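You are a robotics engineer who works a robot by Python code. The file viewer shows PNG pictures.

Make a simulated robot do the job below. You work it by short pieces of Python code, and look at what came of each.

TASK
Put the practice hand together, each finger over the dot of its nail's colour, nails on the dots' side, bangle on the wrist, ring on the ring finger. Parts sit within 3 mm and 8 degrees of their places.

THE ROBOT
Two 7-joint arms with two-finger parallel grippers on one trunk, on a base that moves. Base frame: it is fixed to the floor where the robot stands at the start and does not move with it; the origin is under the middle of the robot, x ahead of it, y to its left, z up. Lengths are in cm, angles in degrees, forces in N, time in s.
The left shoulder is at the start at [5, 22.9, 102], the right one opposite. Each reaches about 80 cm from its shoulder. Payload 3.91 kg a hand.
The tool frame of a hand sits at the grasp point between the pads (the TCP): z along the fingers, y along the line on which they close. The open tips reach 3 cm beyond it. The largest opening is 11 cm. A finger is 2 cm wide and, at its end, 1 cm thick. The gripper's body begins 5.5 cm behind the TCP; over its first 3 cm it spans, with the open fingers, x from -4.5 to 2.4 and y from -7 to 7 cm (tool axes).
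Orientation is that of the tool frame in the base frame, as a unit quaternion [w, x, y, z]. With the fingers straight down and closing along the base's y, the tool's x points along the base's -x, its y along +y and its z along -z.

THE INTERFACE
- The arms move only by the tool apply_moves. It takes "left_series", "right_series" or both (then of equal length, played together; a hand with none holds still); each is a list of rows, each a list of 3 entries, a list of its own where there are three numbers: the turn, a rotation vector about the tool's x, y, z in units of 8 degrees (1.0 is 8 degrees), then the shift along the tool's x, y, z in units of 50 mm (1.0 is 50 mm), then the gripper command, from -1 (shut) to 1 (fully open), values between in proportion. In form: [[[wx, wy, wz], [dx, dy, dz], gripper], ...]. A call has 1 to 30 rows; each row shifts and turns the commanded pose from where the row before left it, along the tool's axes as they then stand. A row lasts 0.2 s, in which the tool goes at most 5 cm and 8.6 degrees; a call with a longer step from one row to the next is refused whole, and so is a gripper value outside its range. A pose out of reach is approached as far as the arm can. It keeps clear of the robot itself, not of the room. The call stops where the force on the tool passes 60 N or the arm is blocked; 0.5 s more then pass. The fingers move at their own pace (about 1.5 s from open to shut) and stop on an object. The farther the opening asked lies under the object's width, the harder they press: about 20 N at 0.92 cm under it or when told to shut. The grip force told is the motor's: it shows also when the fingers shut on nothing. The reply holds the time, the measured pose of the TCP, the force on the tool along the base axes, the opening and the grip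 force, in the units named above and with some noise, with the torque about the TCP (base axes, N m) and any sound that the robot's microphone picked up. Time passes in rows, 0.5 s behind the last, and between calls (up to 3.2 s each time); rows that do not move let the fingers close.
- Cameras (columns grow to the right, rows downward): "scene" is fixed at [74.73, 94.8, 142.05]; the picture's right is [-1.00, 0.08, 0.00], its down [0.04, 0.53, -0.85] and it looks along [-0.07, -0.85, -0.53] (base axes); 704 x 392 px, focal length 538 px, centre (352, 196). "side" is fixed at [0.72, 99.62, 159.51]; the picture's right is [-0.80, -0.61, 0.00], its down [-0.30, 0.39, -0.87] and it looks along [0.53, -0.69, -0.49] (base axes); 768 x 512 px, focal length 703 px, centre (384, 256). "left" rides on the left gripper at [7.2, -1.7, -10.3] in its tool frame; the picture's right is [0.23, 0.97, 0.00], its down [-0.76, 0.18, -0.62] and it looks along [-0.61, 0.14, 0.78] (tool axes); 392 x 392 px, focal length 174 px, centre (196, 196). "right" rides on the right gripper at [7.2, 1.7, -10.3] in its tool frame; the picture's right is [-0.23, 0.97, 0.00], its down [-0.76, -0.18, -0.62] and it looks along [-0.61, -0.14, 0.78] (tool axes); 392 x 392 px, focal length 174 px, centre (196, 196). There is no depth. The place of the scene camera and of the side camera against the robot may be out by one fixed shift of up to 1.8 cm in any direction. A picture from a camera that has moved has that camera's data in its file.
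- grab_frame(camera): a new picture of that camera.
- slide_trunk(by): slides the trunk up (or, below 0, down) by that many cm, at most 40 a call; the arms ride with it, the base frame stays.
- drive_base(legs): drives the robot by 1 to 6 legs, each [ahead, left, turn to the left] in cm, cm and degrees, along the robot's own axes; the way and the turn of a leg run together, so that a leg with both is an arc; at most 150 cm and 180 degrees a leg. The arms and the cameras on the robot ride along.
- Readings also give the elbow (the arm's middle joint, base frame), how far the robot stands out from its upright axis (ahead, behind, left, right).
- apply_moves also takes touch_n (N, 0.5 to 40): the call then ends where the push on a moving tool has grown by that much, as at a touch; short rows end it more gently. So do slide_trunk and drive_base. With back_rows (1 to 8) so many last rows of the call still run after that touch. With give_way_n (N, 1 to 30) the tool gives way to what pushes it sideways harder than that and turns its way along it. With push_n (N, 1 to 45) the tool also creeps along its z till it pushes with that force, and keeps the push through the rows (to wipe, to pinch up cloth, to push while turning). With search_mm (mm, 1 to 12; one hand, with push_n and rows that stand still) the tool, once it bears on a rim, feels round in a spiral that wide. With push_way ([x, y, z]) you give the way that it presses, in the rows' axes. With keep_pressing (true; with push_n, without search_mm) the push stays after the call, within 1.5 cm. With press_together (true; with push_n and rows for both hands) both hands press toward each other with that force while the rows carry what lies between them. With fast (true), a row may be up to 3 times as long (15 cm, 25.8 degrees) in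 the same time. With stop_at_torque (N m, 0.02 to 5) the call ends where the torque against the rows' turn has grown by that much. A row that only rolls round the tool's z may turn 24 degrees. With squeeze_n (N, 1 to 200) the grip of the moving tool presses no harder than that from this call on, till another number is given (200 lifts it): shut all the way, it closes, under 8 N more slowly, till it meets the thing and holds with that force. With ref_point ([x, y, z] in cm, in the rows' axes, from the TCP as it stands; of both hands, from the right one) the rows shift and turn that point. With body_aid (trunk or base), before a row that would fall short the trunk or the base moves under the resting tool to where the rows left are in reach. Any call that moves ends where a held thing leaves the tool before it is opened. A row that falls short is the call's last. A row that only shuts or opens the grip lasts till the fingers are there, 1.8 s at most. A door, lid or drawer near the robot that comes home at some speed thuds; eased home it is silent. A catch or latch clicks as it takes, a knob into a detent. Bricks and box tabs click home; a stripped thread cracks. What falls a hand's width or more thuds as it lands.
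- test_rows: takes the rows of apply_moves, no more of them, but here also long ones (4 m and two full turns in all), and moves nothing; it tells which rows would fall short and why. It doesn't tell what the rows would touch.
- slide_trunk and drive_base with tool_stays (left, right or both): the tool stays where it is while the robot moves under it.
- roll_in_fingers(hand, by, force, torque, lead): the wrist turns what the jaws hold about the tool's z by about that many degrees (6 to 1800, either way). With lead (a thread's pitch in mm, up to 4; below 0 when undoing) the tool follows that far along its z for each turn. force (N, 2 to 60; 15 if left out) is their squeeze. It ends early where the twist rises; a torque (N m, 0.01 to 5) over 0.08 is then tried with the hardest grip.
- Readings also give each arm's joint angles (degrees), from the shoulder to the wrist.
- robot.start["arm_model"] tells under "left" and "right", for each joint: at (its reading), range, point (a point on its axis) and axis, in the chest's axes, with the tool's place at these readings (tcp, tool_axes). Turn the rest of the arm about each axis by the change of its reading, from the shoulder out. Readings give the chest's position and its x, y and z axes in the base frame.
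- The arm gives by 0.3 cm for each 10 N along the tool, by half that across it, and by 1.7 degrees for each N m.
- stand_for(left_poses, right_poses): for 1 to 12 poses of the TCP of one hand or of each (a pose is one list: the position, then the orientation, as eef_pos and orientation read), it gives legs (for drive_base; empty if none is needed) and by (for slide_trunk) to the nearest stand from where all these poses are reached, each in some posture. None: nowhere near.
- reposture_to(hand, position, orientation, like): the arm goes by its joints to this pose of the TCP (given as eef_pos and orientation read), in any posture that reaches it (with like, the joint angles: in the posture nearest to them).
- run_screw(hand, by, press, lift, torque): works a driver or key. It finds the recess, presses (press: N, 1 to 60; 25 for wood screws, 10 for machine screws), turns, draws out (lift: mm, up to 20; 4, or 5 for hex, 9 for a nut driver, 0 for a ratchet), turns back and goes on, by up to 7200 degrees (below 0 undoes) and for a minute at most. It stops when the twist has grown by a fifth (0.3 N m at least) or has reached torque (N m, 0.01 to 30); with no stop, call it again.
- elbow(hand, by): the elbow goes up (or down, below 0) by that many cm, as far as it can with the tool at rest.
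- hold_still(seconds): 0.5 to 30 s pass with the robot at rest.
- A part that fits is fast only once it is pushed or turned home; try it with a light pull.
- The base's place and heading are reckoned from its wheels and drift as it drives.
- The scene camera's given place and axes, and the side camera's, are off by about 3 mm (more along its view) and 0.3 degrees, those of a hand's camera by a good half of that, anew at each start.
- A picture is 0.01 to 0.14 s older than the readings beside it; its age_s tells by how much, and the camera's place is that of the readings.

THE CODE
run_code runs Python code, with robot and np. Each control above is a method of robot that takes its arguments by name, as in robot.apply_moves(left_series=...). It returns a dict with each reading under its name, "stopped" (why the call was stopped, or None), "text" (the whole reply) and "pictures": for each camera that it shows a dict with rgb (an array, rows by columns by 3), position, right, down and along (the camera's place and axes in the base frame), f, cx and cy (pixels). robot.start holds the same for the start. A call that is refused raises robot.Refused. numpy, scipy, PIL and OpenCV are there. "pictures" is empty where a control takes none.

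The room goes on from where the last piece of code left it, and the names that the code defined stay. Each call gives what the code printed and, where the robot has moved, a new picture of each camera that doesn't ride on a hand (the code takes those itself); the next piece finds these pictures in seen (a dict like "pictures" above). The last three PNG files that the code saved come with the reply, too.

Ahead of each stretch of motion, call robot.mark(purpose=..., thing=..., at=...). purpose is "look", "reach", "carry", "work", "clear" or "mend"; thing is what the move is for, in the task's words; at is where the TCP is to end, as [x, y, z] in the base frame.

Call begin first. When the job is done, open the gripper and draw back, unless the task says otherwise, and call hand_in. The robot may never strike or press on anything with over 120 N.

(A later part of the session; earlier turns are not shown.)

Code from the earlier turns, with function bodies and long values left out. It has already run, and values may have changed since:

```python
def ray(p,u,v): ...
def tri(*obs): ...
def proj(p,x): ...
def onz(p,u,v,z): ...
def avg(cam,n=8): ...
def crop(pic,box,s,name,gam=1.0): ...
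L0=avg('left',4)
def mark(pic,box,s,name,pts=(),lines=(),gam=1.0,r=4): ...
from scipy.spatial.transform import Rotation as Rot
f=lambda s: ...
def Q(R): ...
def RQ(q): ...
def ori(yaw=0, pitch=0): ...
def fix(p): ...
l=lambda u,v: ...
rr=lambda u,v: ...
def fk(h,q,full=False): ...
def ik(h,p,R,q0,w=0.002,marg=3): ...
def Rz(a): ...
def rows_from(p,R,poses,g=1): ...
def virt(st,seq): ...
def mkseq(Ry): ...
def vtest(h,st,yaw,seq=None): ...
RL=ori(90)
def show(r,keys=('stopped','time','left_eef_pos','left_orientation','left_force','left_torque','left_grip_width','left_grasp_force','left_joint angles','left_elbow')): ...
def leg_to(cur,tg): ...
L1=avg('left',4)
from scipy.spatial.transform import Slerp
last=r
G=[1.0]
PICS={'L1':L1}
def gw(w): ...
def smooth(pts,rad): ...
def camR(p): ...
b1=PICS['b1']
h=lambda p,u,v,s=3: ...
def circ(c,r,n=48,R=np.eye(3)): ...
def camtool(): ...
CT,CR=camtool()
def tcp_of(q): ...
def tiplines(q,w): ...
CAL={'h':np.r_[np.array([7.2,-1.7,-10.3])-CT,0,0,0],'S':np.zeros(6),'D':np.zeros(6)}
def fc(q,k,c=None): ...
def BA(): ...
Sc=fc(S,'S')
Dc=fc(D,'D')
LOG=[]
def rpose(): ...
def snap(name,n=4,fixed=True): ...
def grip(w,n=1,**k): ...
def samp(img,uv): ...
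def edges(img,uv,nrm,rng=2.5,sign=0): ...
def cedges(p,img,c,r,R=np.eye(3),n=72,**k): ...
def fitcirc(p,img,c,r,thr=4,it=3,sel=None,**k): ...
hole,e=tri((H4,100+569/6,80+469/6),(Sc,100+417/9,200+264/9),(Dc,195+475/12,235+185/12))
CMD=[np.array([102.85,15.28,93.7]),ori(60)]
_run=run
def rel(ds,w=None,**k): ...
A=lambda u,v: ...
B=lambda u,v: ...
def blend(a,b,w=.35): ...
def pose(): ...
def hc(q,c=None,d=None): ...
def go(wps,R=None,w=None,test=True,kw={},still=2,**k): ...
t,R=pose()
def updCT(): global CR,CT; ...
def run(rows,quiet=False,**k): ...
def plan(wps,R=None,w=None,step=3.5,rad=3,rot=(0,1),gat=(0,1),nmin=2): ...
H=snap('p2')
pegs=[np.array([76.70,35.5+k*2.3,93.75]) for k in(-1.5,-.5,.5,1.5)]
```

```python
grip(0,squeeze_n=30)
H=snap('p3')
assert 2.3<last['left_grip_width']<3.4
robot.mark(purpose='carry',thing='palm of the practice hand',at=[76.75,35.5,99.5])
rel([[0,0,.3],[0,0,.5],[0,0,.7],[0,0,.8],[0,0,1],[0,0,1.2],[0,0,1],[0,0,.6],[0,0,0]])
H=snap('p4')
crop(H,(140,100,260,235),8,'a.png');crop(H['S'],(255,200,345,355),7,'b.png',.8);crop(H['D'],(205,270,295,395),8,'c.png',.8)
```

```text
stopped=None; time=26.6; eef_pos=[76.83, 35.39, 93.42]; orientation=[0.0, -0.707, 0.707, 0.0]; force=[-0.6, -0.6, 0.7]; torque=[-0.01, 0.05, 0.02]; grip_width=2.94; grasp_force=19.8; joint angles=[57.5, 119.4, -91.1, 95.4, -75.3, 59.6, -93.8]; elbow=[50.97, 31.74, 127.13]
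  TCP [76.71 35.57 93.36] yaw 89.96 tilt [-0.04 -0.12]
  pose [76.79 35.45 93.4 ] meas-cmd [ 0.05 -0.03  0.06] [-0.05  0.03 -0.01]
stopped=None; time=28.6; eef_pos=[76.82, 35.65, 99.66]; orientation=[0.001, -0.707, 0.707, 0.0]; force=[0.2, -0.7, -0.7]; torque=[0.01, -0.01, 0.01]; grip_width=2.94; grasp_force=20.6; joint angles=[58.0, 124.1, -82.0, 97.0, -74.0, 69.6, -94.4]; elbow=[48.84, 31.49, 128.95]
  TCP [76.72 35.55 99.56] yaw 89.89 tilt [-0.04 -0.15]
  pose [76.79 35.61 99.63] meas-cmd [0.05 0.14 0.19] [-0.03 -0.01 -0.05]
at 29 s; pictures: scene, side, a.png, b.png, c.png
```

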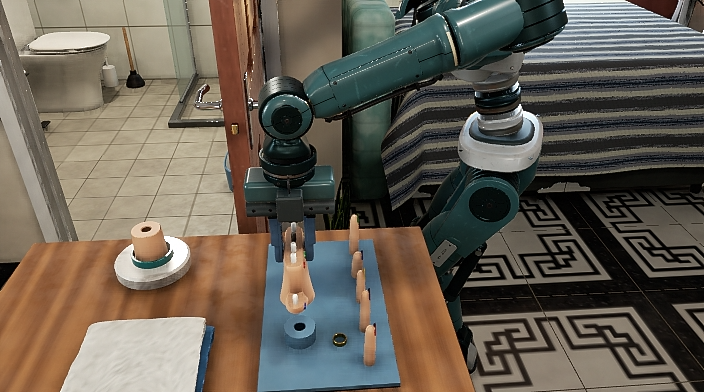

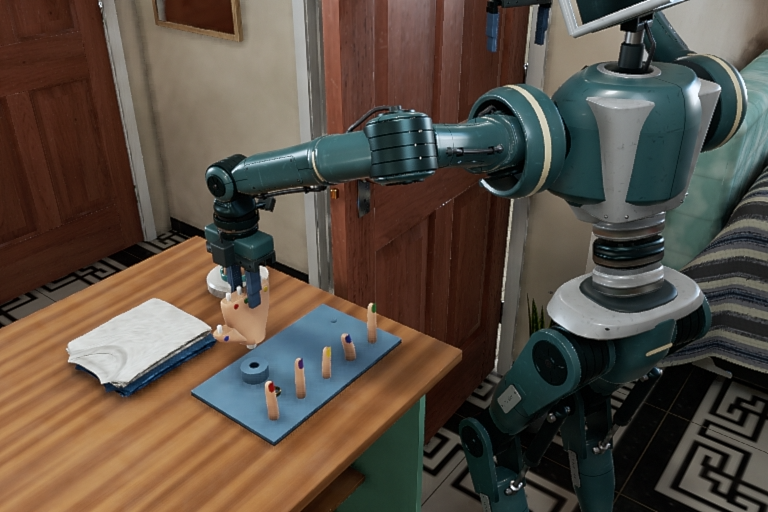

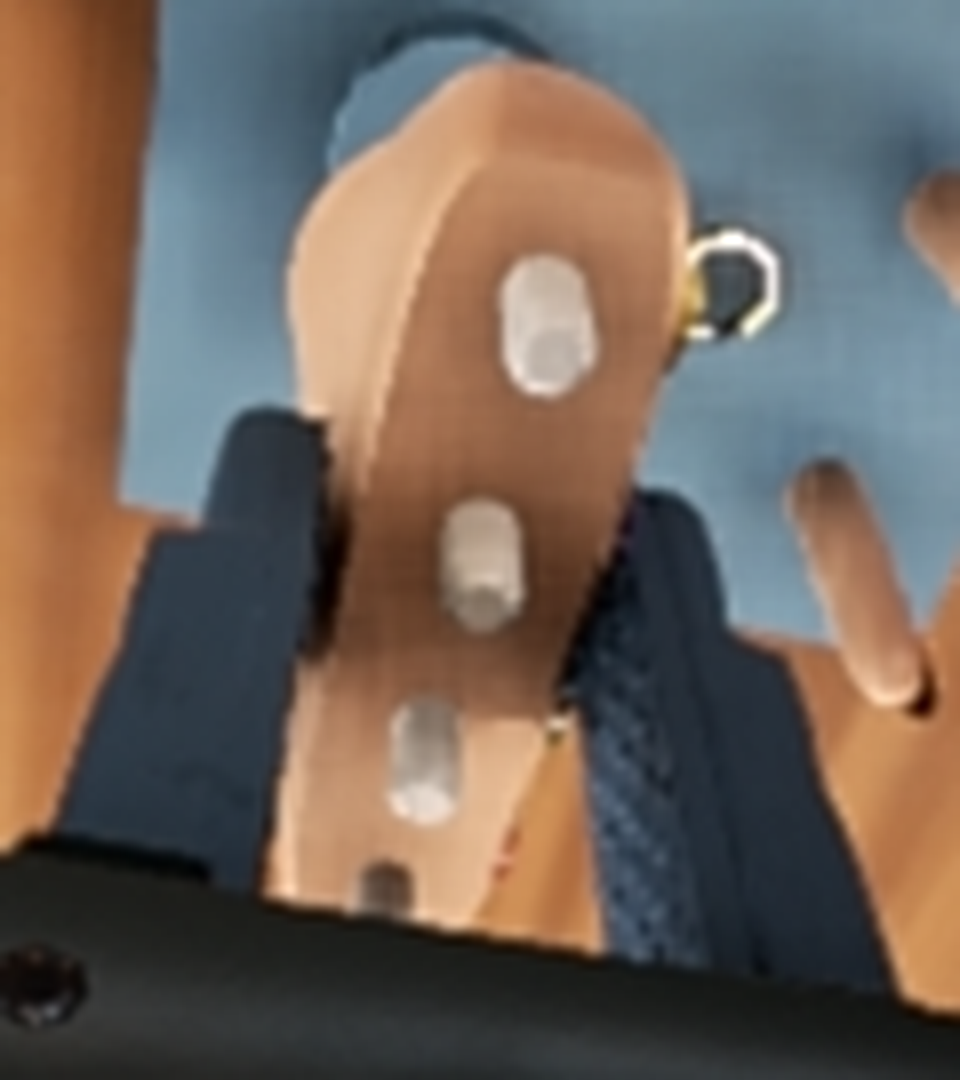

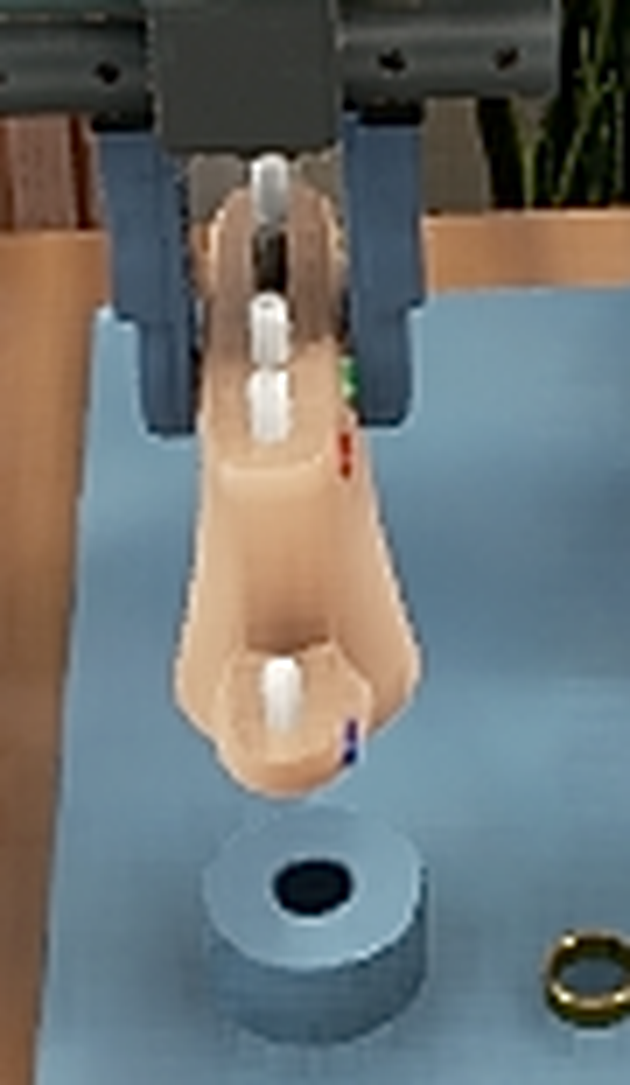

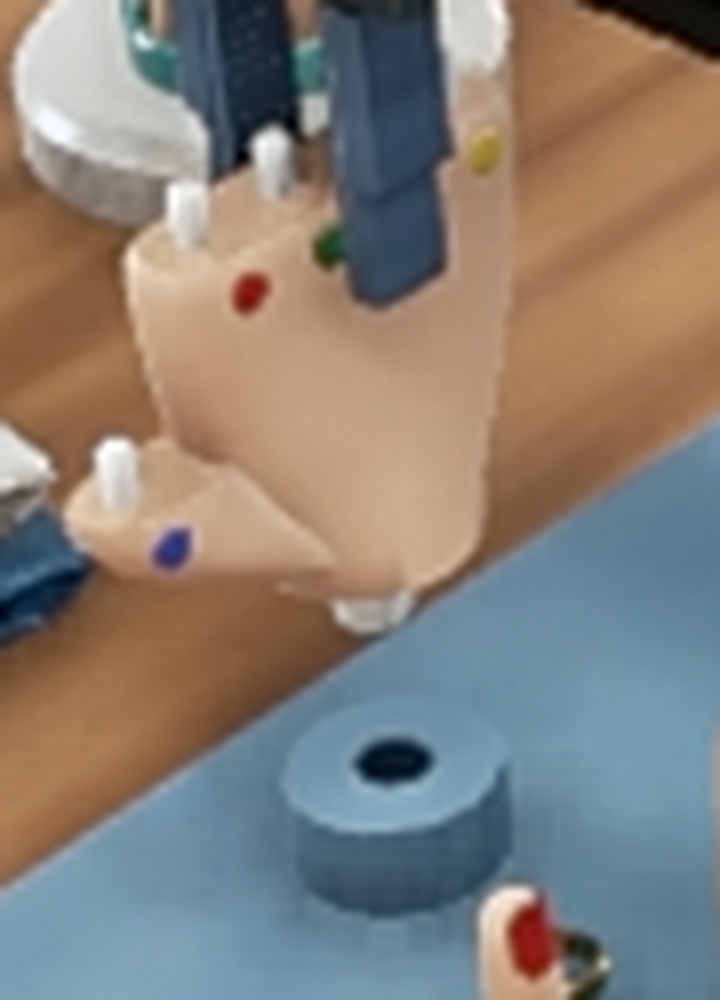

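```python
P4=PICS['p4']
hold,e=tri((Sc,255+313/7,200+887/7),(Dc,205+394/8,270+761/8));print(hold,e)
hole_f=tri((Sc,100+417/9,200+264/9),(Dc,195+475/12,235+185/12))[0];print(hole_f,hole_f-hold)
t3=hc(PICS['p3'])['T'][0];print(t3,t3+hole_f-hold)
robot.mark(purpose='carry',thing='palm of the practice hand',at=[103.15,15.42,101.8])
t=CMD[0]
go([[t[0]+2,t[1]-1,103.5],[103.15,15.42,103.8],[103.15,15.42,101.8]],RL,rad=[3,1.8],step=3.5)
H=snap('p5')
crop(H,(110,60,280,235),6,'a.png');crop(H['S'],(95,140,200,295),7,'b.png',.8);crop(H['D'],(185,160,285,305),8,'c.png',.8)
```

```text
[76.67 35.58 83.27] [0.0030604767519728814, 0.0030604767519805997]
[102.9   15.51  88.43] [ 26.24 -20.07   5.16]
[76.79 35.45 93.4 ] [103.03  15.38  98.56]
stopped=None; time=31.7; eef_pos=[103.27, 15.52, 101.84]; orientation=[0.001, -0.707, 0.707, 0.0]; force=[-0.9, 0.0, -0.9]; torque=[-0.02, -0.01, 0.02]; grip_width=2.94; grasp_force=19.9; joint angles=[66.8, 63.4, -47.7, 57.9, -110.2, 102.1, -77.1]; elbow=[73.86, 20.58, 115.38]
  TCP [103.2   15.49 101.8 ] yaw 89.91 tilt [-0.13 -0.09]
  pose [103.25  15.51 101.83] meas-cmd [0.1  0.09 0.03] [-0.01  0.02 -0.04]
at 32 s; pictures: scene, side, a.png, b.png, c.png
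```

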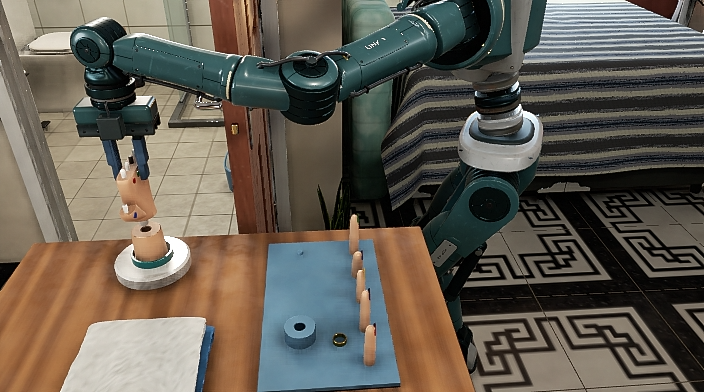

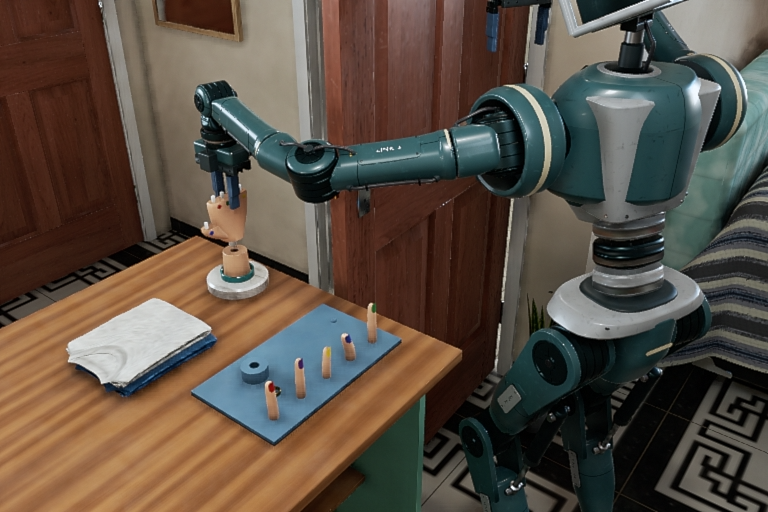

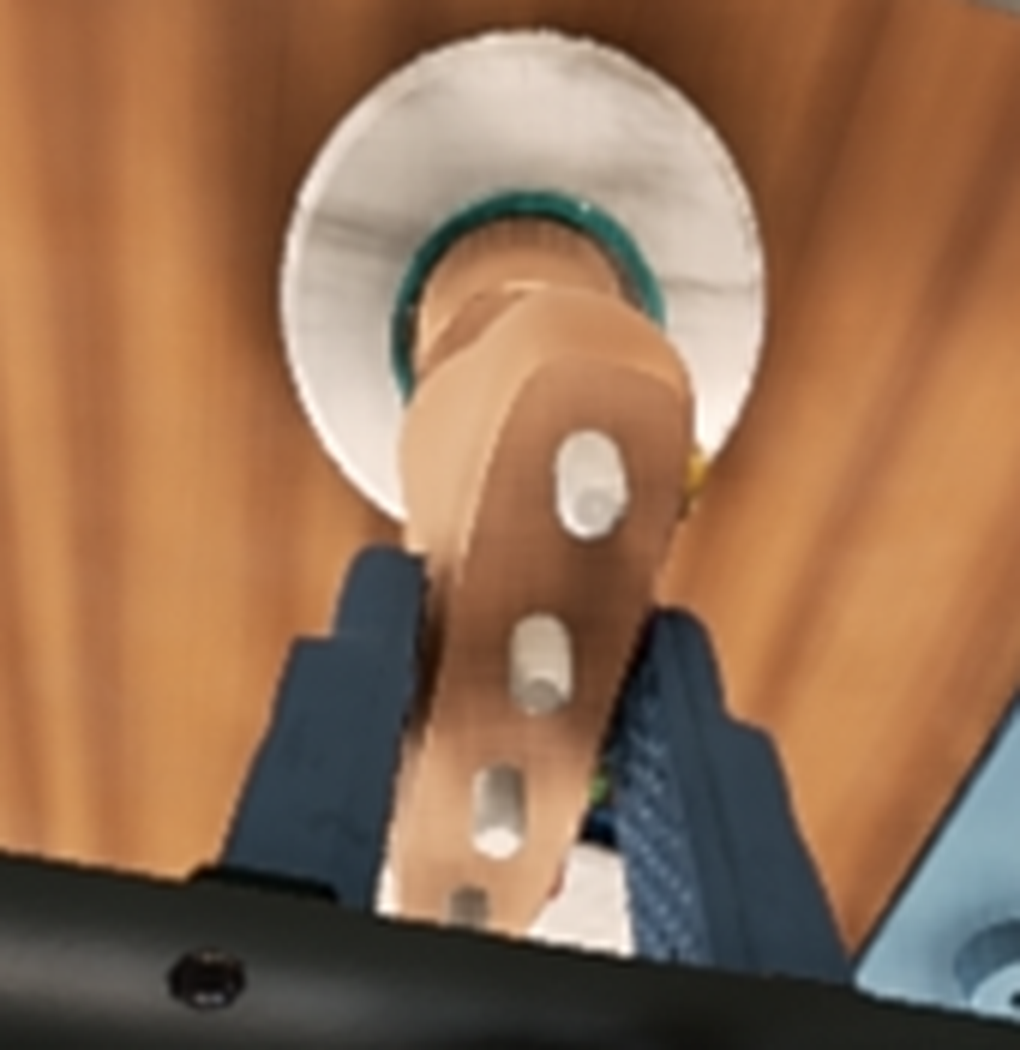

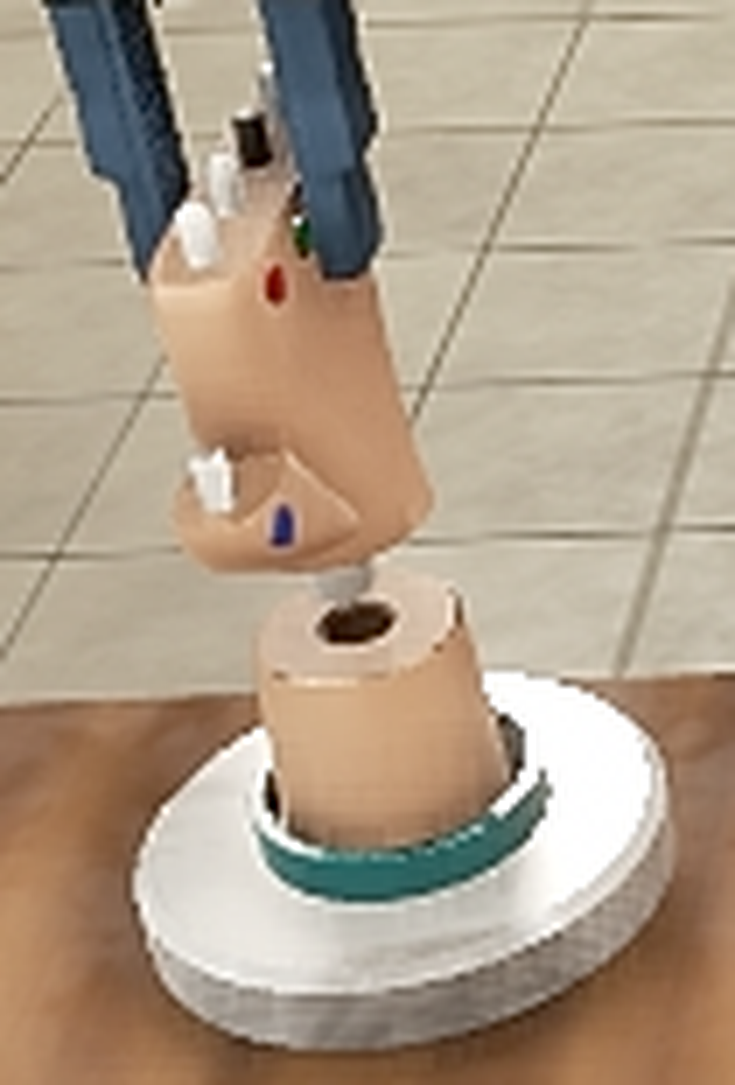

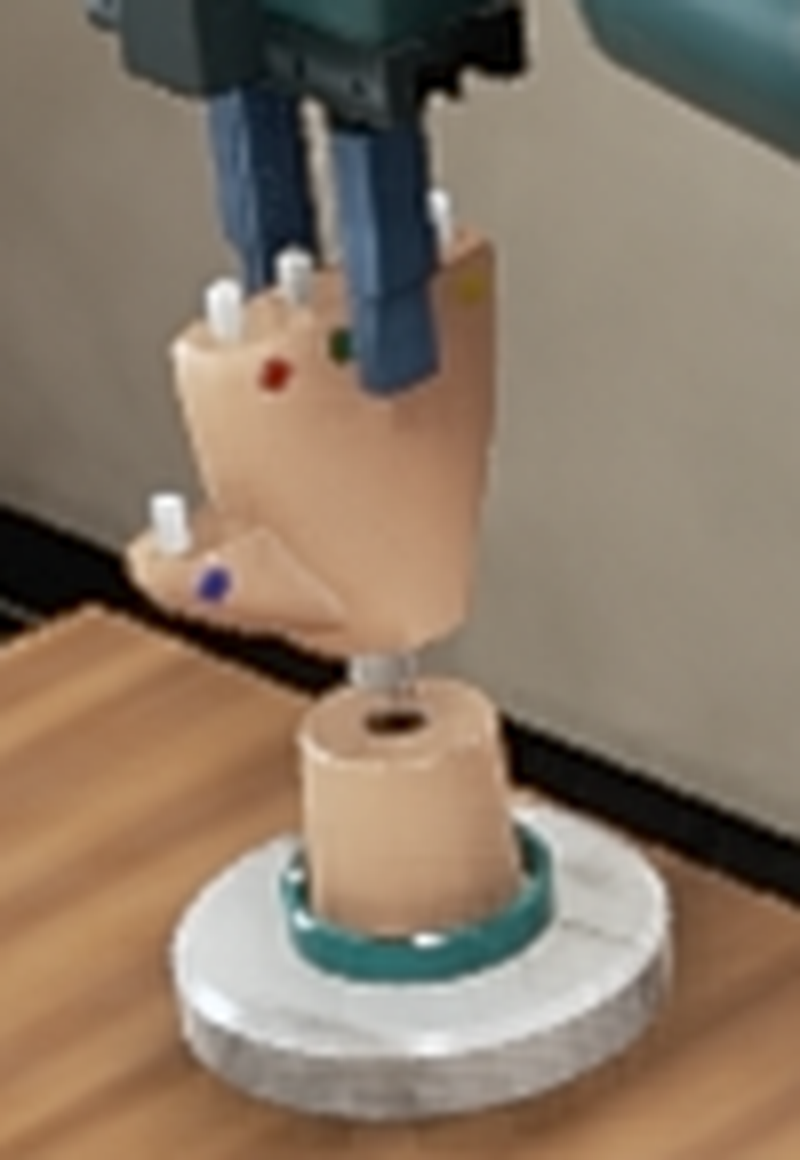

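```python
H=hc(PICS['p5']);S5=fc(H['S'],'S');D5=fc(H['D'],'D')
def cyl(p,c,r,z0,z1):
    d=np.array(c[:2])-p['position'][:2];n=np.array([-d[1],d[0]])/np.linalg.norm(d)
    return [[[*(c[:2]+s*r*n),z] for z in(z0,z1)] for s in(-1,1)]
mark(S5,(130,210,165,242),24,'a.png',lines=cyl(S5,hole_f,.75,88.4,91.5)+[circ(hole_f,.77)])
mark(D5,(218,232,252,260),24,'b.png',lines=cyl(D5,hole_f,.75,88.4,91.5)+[circ(hole_f,.77)])
print(fitcirc(H,H['rgbf'][...,2],[hole[0],hole[1],82.05],6.4,sign=-1,rng=4,sel=lambda e:e[:,1]<140))
def blob(p,X,fn,rad=4):
    u,v=proj(p,X) if len(X)==3 else X
    for _ in range(3):
        yy,xx=np.mgrid[int(v)-rad-1:int(v)+rad+2,int(u)-rad-1:int(u)+rad+2];m=np.hypot(xx+.5-u,yy+.5-v)<=rad
        a=fn(p['rgbf'][yy,xx]);bg=np.median(a[~m]);w=np.clip(a-bg-.3*(a[m].max()-bg),0,None)*m
        u,v=((xx+.5)*w).sum()/w.sum(),((yy+.5)*w).sum()/w.sum()
    return p,u,v
dk=lambda a:-a[...,1]
for nm,a0,b0,a1,b1_ in[('red',(270+36.8,245+54.7),(210+339/11,295+473/11),(95+275/7,140+285/7),(185+275/8,160+374/8)),('blue',(270+37.2,245+94),(210+233/11,295+813/11),(95+282/7,140+525/7),(185+213/8,160+584/8))]:
    X0=tri(blob(Sc,a0,dk),blob(Dc,b0,dk));X1=tri(blob(S5,a1,dk),blob(D5,b1_,dk));print(nm,X0,X1,(X1[0]-hole_f)-(X0[0]-hold))
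```

```text
(array([103.17,  15.33,  82.05]), np.float64(6.48), 0.014, 51)
red (array([75.3 , 38.86, 91.56]), [0.013552696970007005, 0.013552696970005948]) (array([101.68,  18.93, 100.15]), [0.02606368077039238, 0.02606368077038129]) [0.14 0.14 3.43]
blue (array([75.57, 41.51, 86.46]), [0.15246609787981852, 0.15246609787981236]) (array([101.81,  21.56,  95.33]), [0.0027409406732240987, 0.002740940673190215]) [0.   0.11 3.72]
at 32 s; pictures: a.png, b.png
```

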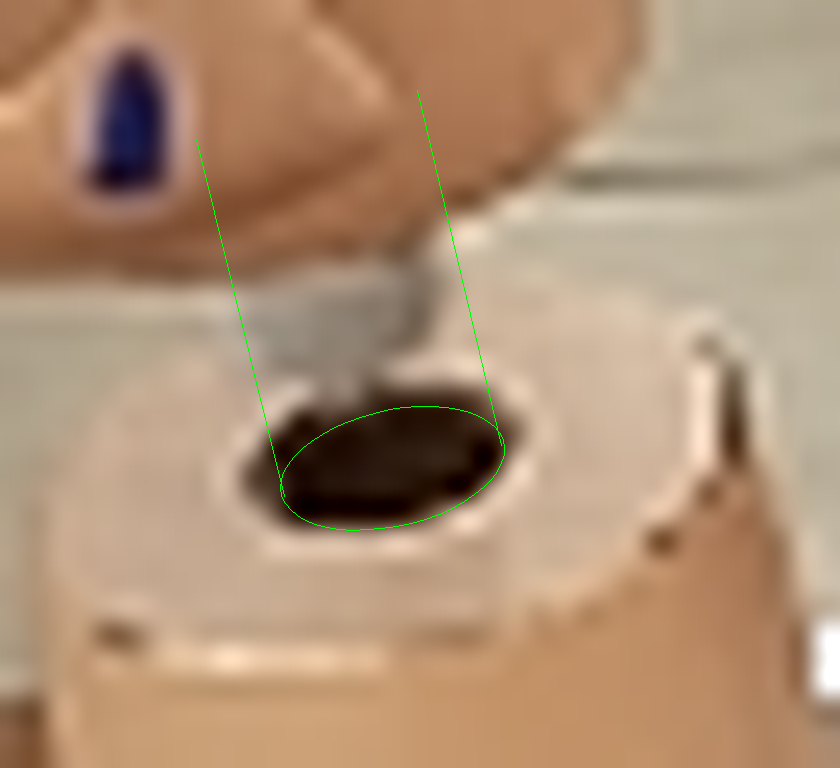

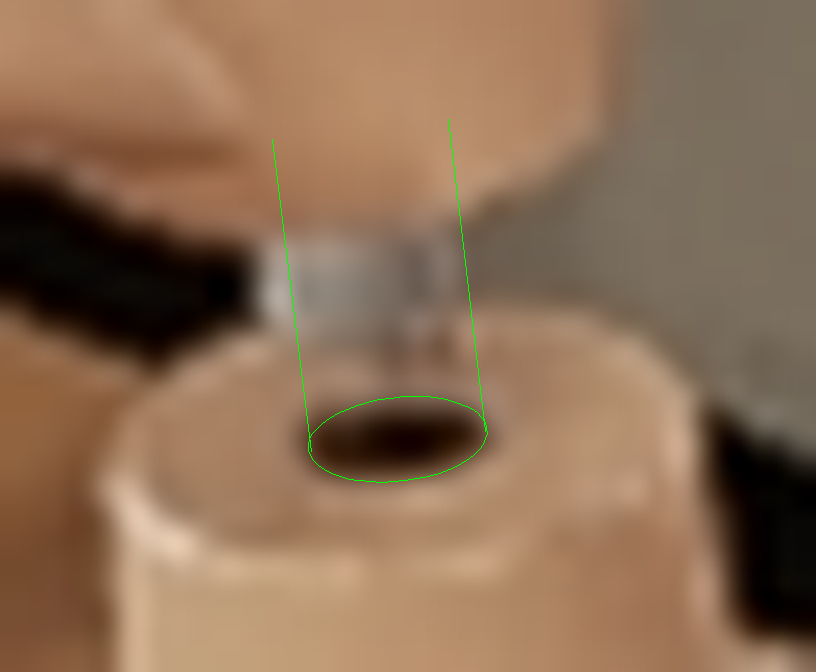

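```python
def rel(ds,w=None,**k):
    R=CMD[1];g=G[0] if w is None else gw(w)
    return run([[[0,0,0],(R.T@np.array(d,float)/5).tolist(),g] for d in ds],**k)
robot.mark(purpose='carry',thing='palm of the practice hand',at=[103.23,15.29,98.5])
rel([[-.01,-.13,-.2],[-.01,-.09,-.3]]+[[0,0,-.3]]*11,touch_n=6)
H=snap('p6')
crop(H,(110,60,280,235),6,'a.png');crop(H['S'],(95,140,200,295),7,'b.png',.8);crop(H['D'],(185,160,285,305),8,'c.png',.8)
```

```text
stopped=stopped in row 13 (left hand): the force on the tool changed by as much as was asked; the commanded pose now lies on the row's line, as far along as the tool got; time=34.9; eef_pos=[103.1, 15.29, 98.63]; orientation=[0.001, -0.707, 0.707, -0.001]; force=[-0.6, 3.0, 0.5]; torque=[0.01, -0.11, 0.01]; grip_width=2.94; grasp_force=19.8; joint angles=[62.4, 63.5, -48.1, 58.6, -109.1, 97.5, -76.2]; elbow=[73.5, 20.46, 114.05]
  TCP [102.98  15.28  98.58] yaw 90.08 tilt [ 0.18 -0.02]
['heard: snap', "stopped in row 13 (left hand): the force on the tool changed by as much as was asked; the commanded pose now lies on the row's line, as far along as the tool got"]
  pose [103.06  15.29  98.61] meas-cmd [-0.11  0.05  0.6 ] [-0.01 -0.18  0.05]
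at 35 s; pictures: scene, side, a.png, b.png, c.png
```

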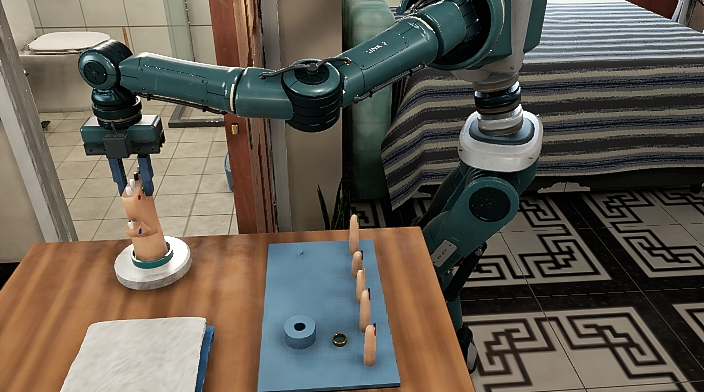

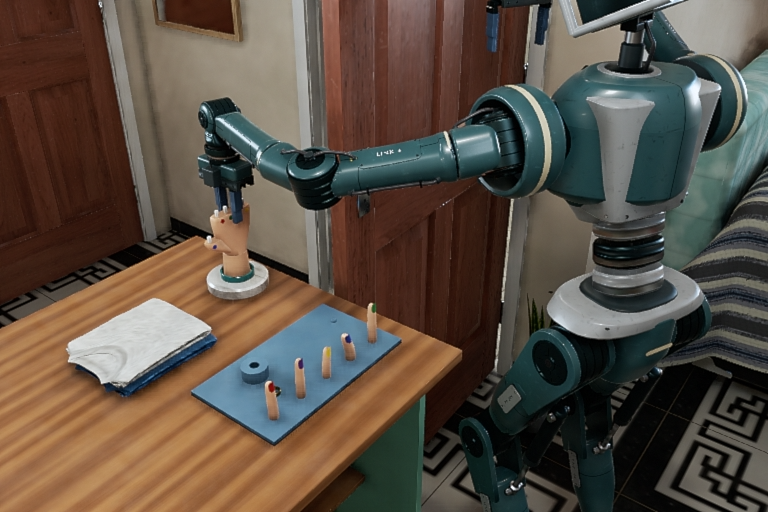

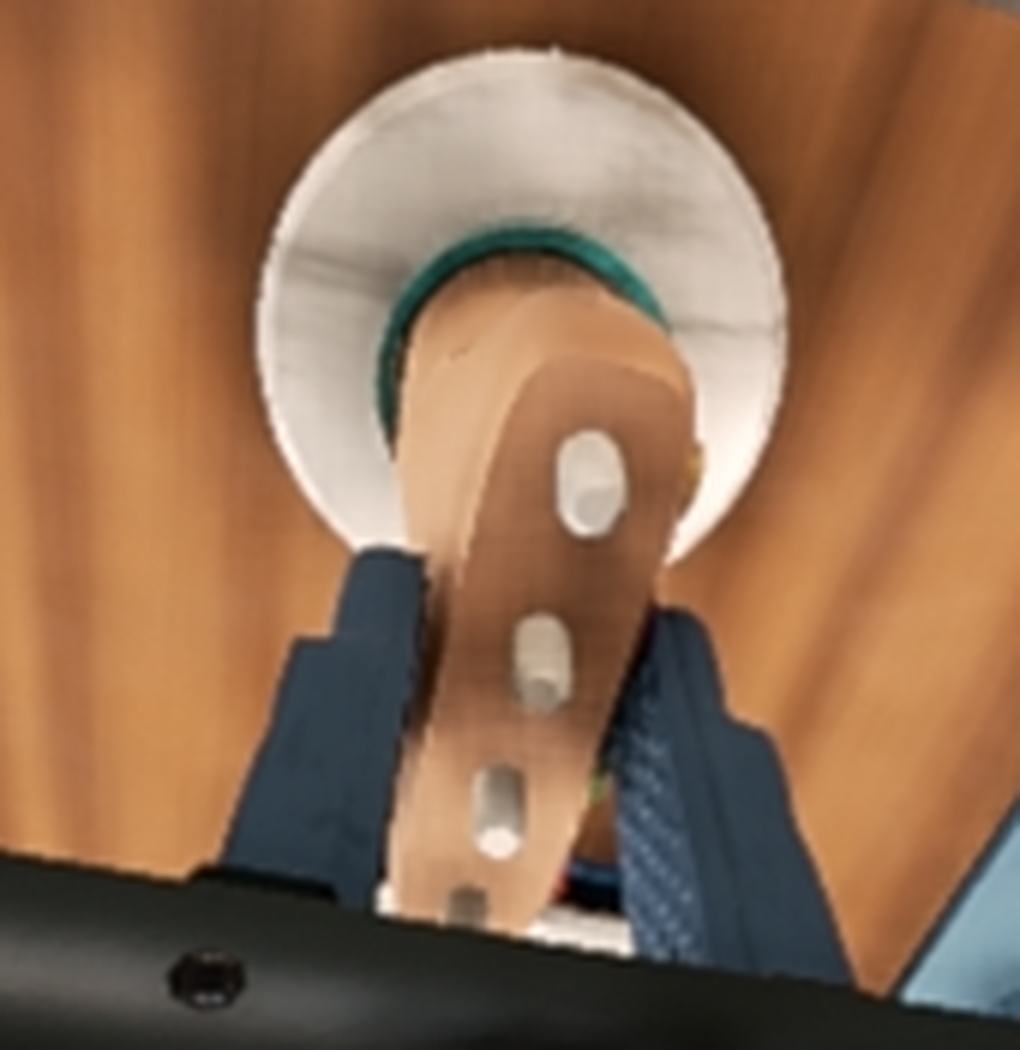

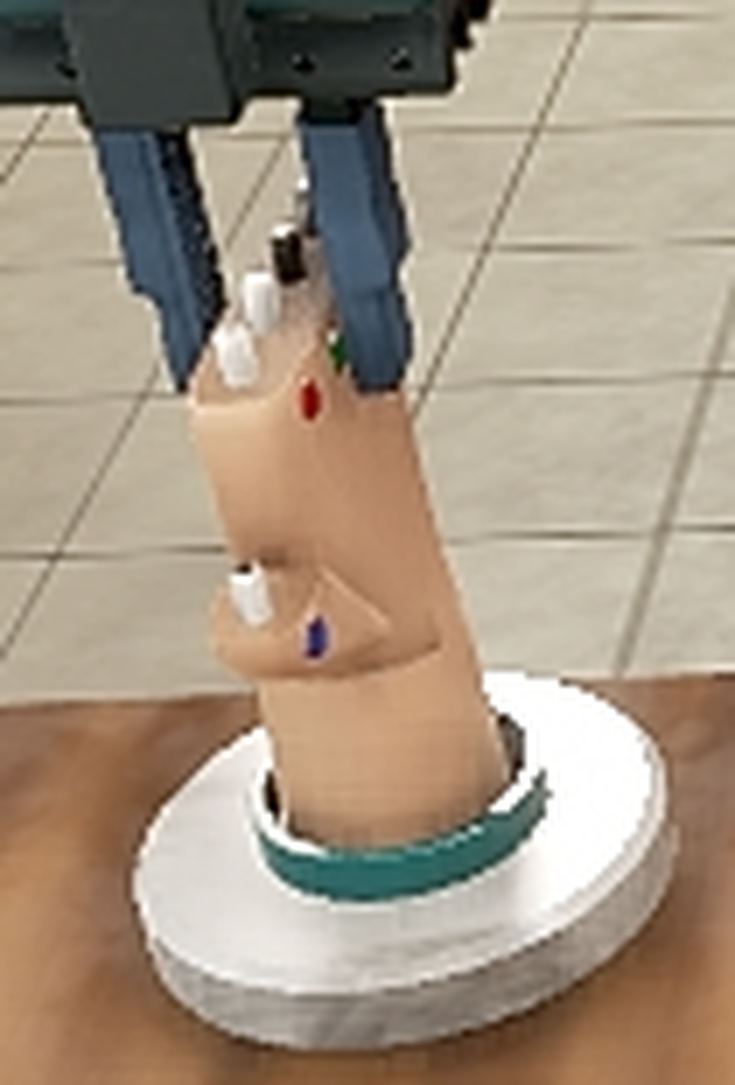

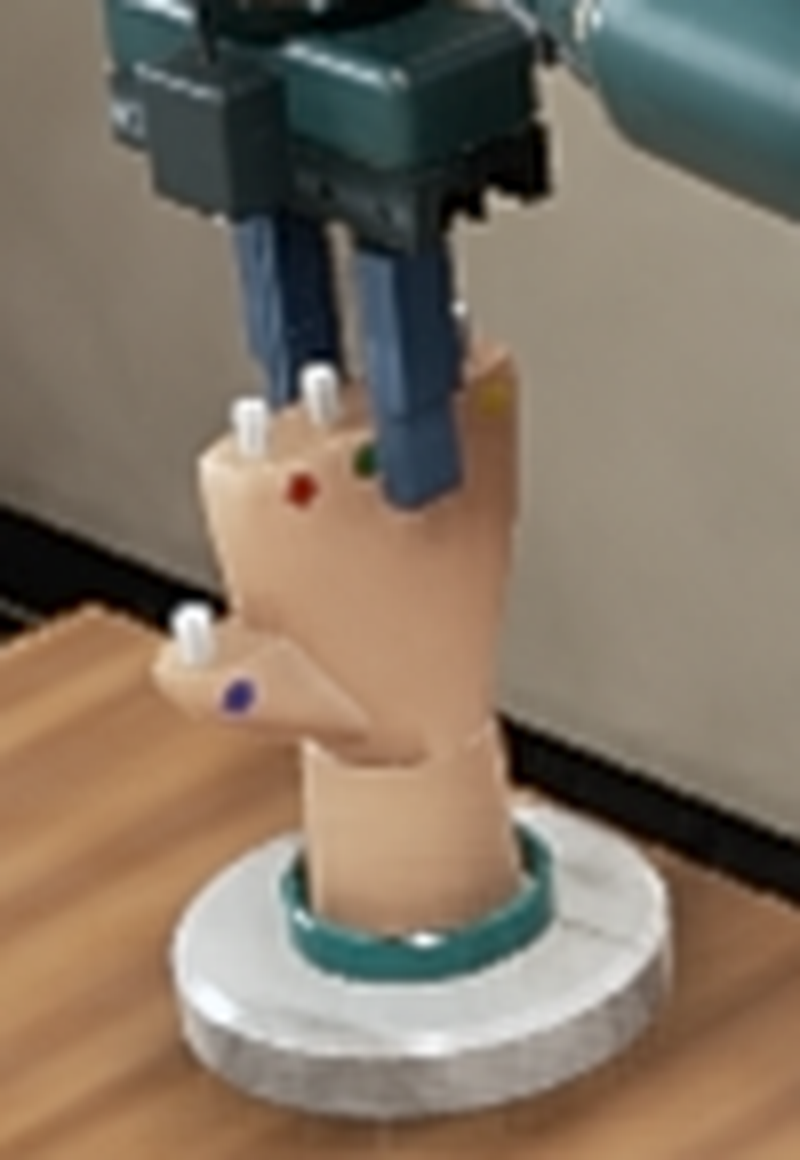

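```python
robot.mark(purpose='work',thing='palm of the practice hand',at=[103.06,15.29,98.76])
rel([[0,0,.08],[0,0,.08],[0,0,0],[0,0,0],[0,0,0]]);print(last['text'])
```

```text
stopped=None; time=36.0; eef_pos=[103.18, 15.26, 98.71]; orientation=[-0.001, -0.707, 0.708, 0.0]; force=[-1.9, 0.1, -4.8]; torque=[-0.02, -0.02, 0.02]; grip_width=2.94; grasp_force=20.2; joint angles=[62.8, 63.2, -48.2, 57.9, -109.3, 97.8, -76.6]; elbow=[74.03, 20.48, 114.27]
  TCP [103.1   15.35  98.66] yaw 89.88 tilt [-0.23 -0.03]
  pose [103.15  15.29  98.69] meas-cmd [ 0.09  0.   -0.08] [-0.06  0.15 -0.09]
time: 36.0
left_eef_pos: [103.18, 15.26, 98.71]
left_orientation: [-0.001, -0.707, 0.708, 0.0]
left_force: [-1.9, 0.1, -4.8]
left_mean force: [-1.57, 0.26, -3.86]
left_torque: [-0.02, -0.02, 0.02]
left_grip_width: 2.94
left_grasp_force: 20.2
left_joint angles: [62.8, 63.2, -48.2, 57.9, -109.3, 97.8, -76.6]
left_elbow: [74.03, 20.48, 114.27]
right_eef_pos: [67.1, -33.29, 129.47]
right_orientation: [0.0, 0.212, 0.977, 0.0]
right_force: [0.0, -0.1, 0.1]
right_mean force: [0.01, 0.27, 0.26]
right_torque: [-0.01, 0.0, 0.02]
right_grip_width: 11.03
right_grasp_force: 0.1
right_joint angles: [117.5, 13.6, -69.3, 88.5, -61.1, 115.2, -93.5]
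right_elbow: [52.89, -56.02, 134.73]
left joints allow a turn about the tool's z of: [90.0, -250.0]
trunk travel left (down, up): [-42.1, 8.2]
robot x, y, heading: [35.57, -17.19, -24.2]
stands out: [55.2, 29.5, 62.2, 34.9]
chest position: [35.62, -17.1, 120.01]
chest axes: [[0.9104, -0.4138, -0.0001], [0.4138, 0.9104, -0.0003], [0.0003, 0.0002, 1.0]]
at 36 s; pictures: scene, side
```

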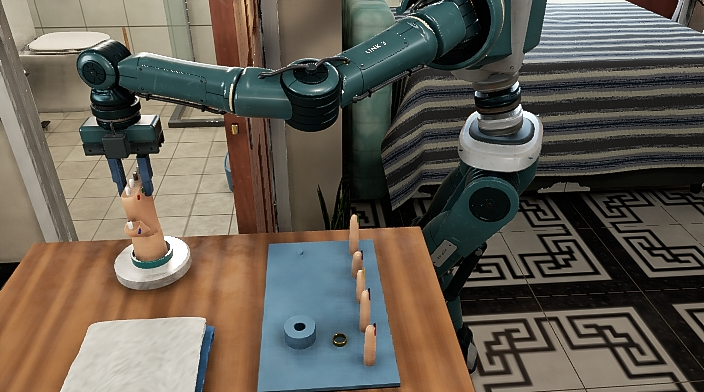

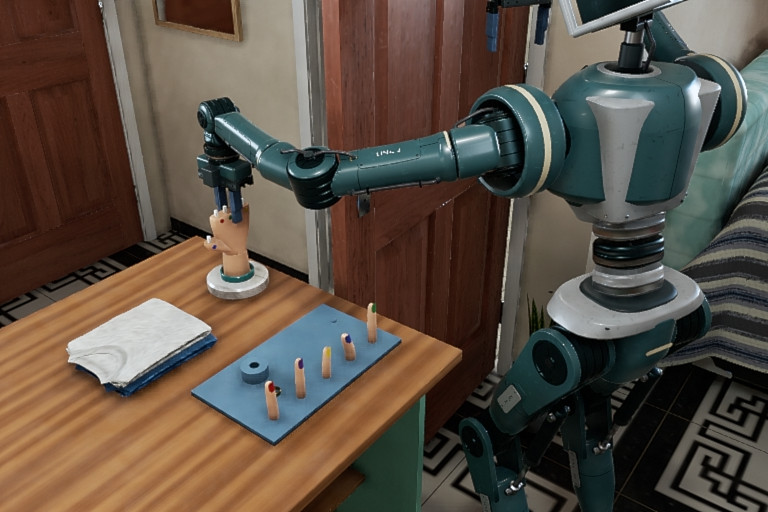

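```python
P6=PICS['p6'];S6=fc(P6['S'],'S');D6=fc(P6['D'],'D')
FB={'green':[66.7,15.1],'blue':[66.7,21.5],'yellow':[66.7,27.9],'purple':[66.7,34.4],'red':[66.7,40.8]}
Ls=lambda p:sum([cyl(p,np.array(v),.9,80.8,88)+[circ([*v,80.8],.9)] for v in FB.values()],[])
mark(D6,(255,295,390,430),9,'a.png',lines=Ls(D6));mark(S6,(335,205,390,372),8,'b.png',lines=Ls(S6))
Hb=hc(b1);mark(Hb,(225,45,345,235),6,'c.png',lines=Ls(Hb))
```

```text
at 36 s; pictures: a.png, b.png, c.png
```

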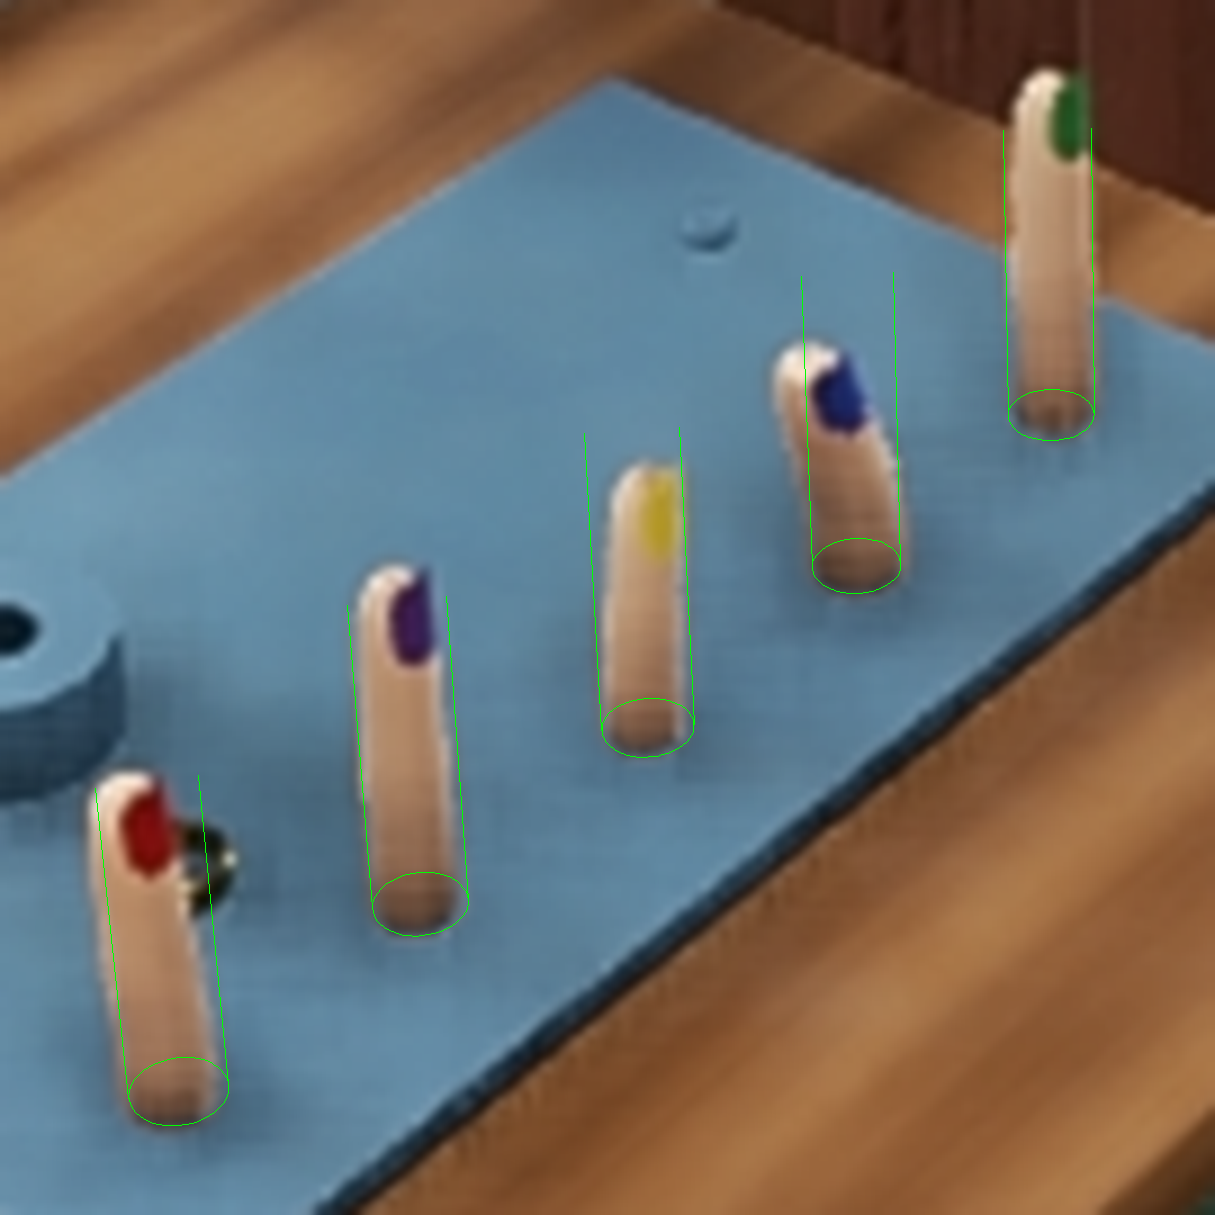

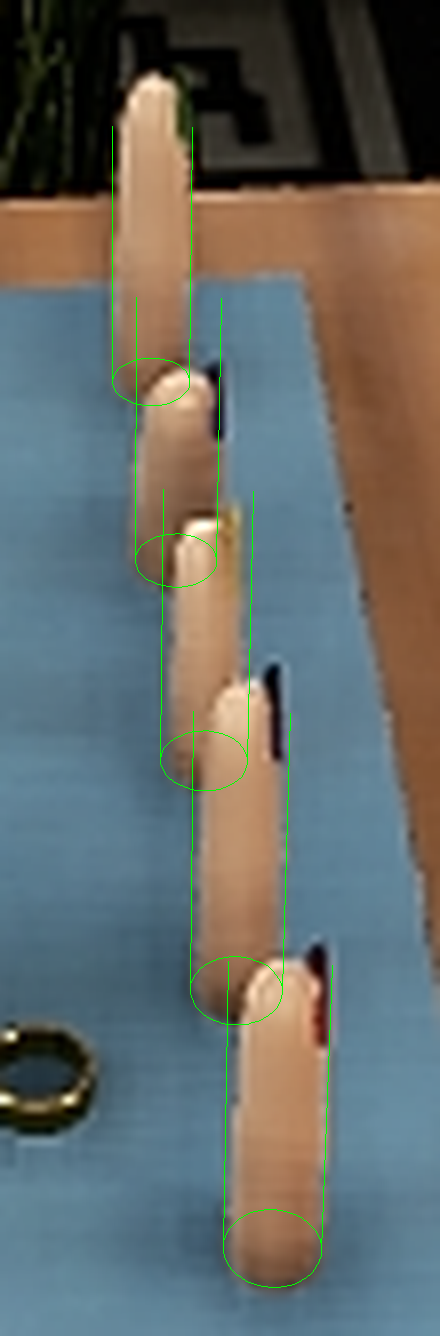

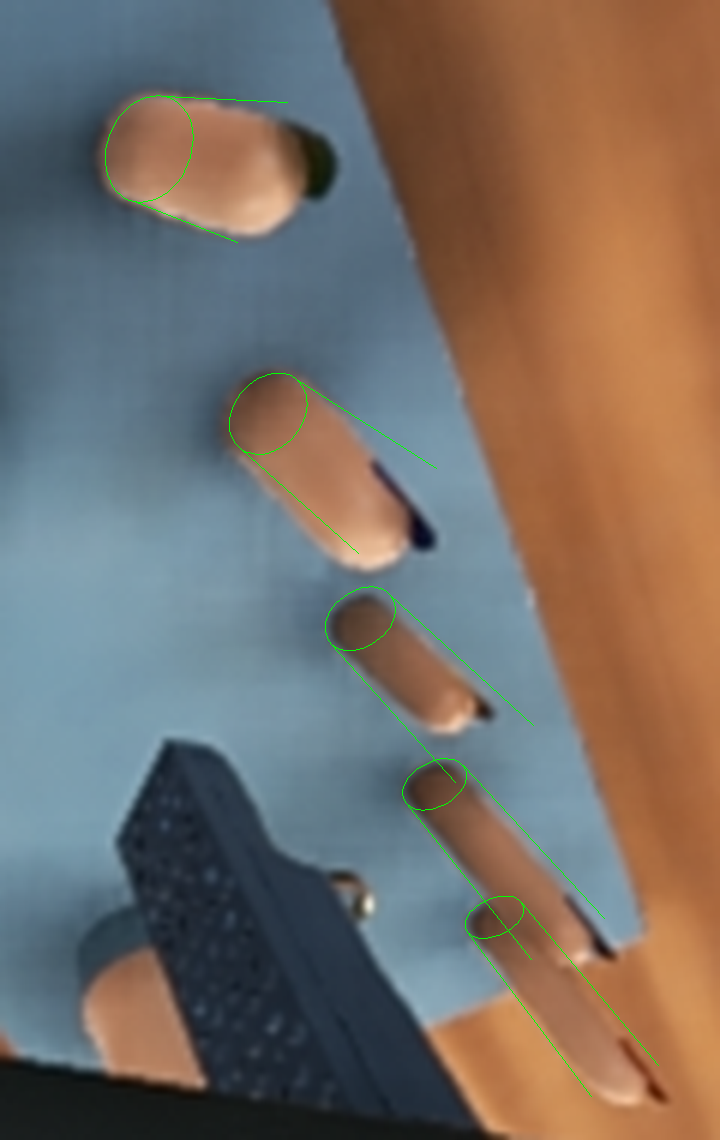

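```python
FB={k:np.array([66.7,28+6.5*i]) for k,i in zip(['green','blue','yellow','purple','red'],range(-2,3))}
def profile(p,c,zs,img=None,r0=.85,rng=4):
    if img is None: img=p['rgbf'][...,0]-p['rgbf'][...,2]
    d=np.array(c[:2])-p['position'][:2];d/=np.linalg.norm(d);n=np.array([-d[1],d[0],0]);out=[];off=0
    for z in zs:
        X=np.array([c[0],c[1],z]);es=[]
        for s in(-1,1):
            a=proj(p,X+(off+s*r0)*n);b=proj(p,X+(off+s*(r0+.1))*n);sc=np.linalg.norm(b-a)*10;nr=(b-a)/np.linalg.norm(b-a)
            e,g=edges(img,a[None],nr[None],rng=rng,sign=-1);es.append(off+s*(r0+(e[0]-a)@nr/sc))
        off=np.mean(es);out.append([z-zs[0],off,(es[1]-es[0])/2])
    return np.array(out).T
for k in('purple','blue','yellow'): print(k);print(profile(Dc,FB[k],80.8+np.arange(0,7.1 if k=='purple' else 5.1,.5)))
robot.mark(purpose='clear',thing='palm of the practice hand',at=[103.15,15.3,104])
grip(4.2)
t=CMD[0].copy()
go([[t[0],t[1],104]],step=2.5,still=1)
H=snap('p7')
robot.mark(purpose='reach',thing='thumb with the blue nail',at=[66.7,21.5,92])
go([[85,20,105],[66.7,21.5,96],[66.7,21.5,92]],RL,w=4.2,rad=[8,3],step=4.5)
H=snap('t1');mark(H,(120,40,280,230),6,'a.png',lines=[circ([*v,80.8],1.0) for v in FB.values()])
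crop(hc(PICS['p7']),(140,70,260,210),8,'b.png')
```

```text
purple
[[ 0.    0.5   1.    1.5   2.    2.5   3.    3.5   4.    4.5   5.    5.5   6.    6.5   7.  ]
 [-0.01  0.   -0.02 -0.02 -0.02 -0.02  0.01 -0.01  0.01  0.01  0.   -0.02 -0.05 -0.02 -0.02]
 [ 0.77  0.81  0.82  0.8   0.78  0.77  0.81  0.82  0.78  0.75  0.74  0.76  0.76  0.71  0.67]]
blue
[[ 0.    0.5   1.    1.5   2.    2.5   3.    3.5   4.    4.5   5.  ]
 [-0.04 -0.05 -0.04  0.01  0.08  0.19  0.3   0.37  0.82  1.06  0.93]
 [ 0.98  1.    0.98  0.95  0.98  0.99  0.96  0.99  0.63  0.48  0.64]]
yellow
[[ 0.    0.5   1.    1.5   2.    2.5   3.    3.5   4.    4.5   5.  ]
 [-0.01 -0.01 -0.01 -0.02 -0.04 -0.07 -0.08 -0.13 -0.15 -0.2  -0.23]
 [ 0.74  0.78  0.78  0.77  0.75  0.77  0.75  0.71  0.7   0.69  0.68]]
stopped=None; time=36.7; eef_pos=[103.2, 15.21, 98.8]; orientation=[0.0, -0.707, 0.708, 0.0]; force=[-0.1, -0.2, -0.7]; torque=[0.02, 0.0, 0.01]; grip_width=4.15; grasp_force=0.0; joint angles=[63.1, 63.1, -48.2, 57.9, -109.3, 98.0, -76.6]; elbow=[74.2, 20.48, 114.08]
  TCP [103.23  15.36  98.82] yaw 89.92 tilt [-0.08 -0.22]
  pose [103.21  15.26  98.81] meas-cmd [ 0.15 -0.02  0.03] [-0.11  0.03 -0.07]
stopped=None; time=37.9; eef_pos=[103.24, 15.37, 104.02]; orientation=[-0.001, -0.707, 0.708, 0.0]; force=[0.7, -0.3, -0.1]; torque=[0.0, -0.03, -0.03]; grip_width=4.15; grasp_force=0.0; joint angles=[70.0, 63.1, -48.0, 57.6, -110.9, 104.9, -77.2]; elbow=[74.36, 20.36, 116.17]
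  TCP [103.12  15.41 103.95] yaw 89.93 tilt [-0.06 -0.09]
  pose [103.2   15.38 104.  ] meas-cmd [ 0.14  0.09 -0.  ] [-0.08  0.07 -0.07]
stopped=None; time=40.7; eef_pos=[67.09, 21.64, 92.19]; orientation=[-0.001, -0.707, 0.708, 0.0]; force=[-0.1, -0.2, 0.8]; torque=[0.01, 0.01, 0.0]; grip_width=4.15; grasp_force=0.0; joint angles=[52.1, 130.1, -95.7, 133.3, -96.5, 48.1, -61.3]; elbow=[46.72, 30.52, 131.29]
  TCP [66.93 21.59 92.15] yaw 89.95 tilt [-0.11 -0.06]
  pose [67.03 21.62 92.18] meas-cmd [0.33 0.12 0.18] [-0.07  0.1  -0.06]
at 41 s; pictures: scene, side, a.png, b.png
```

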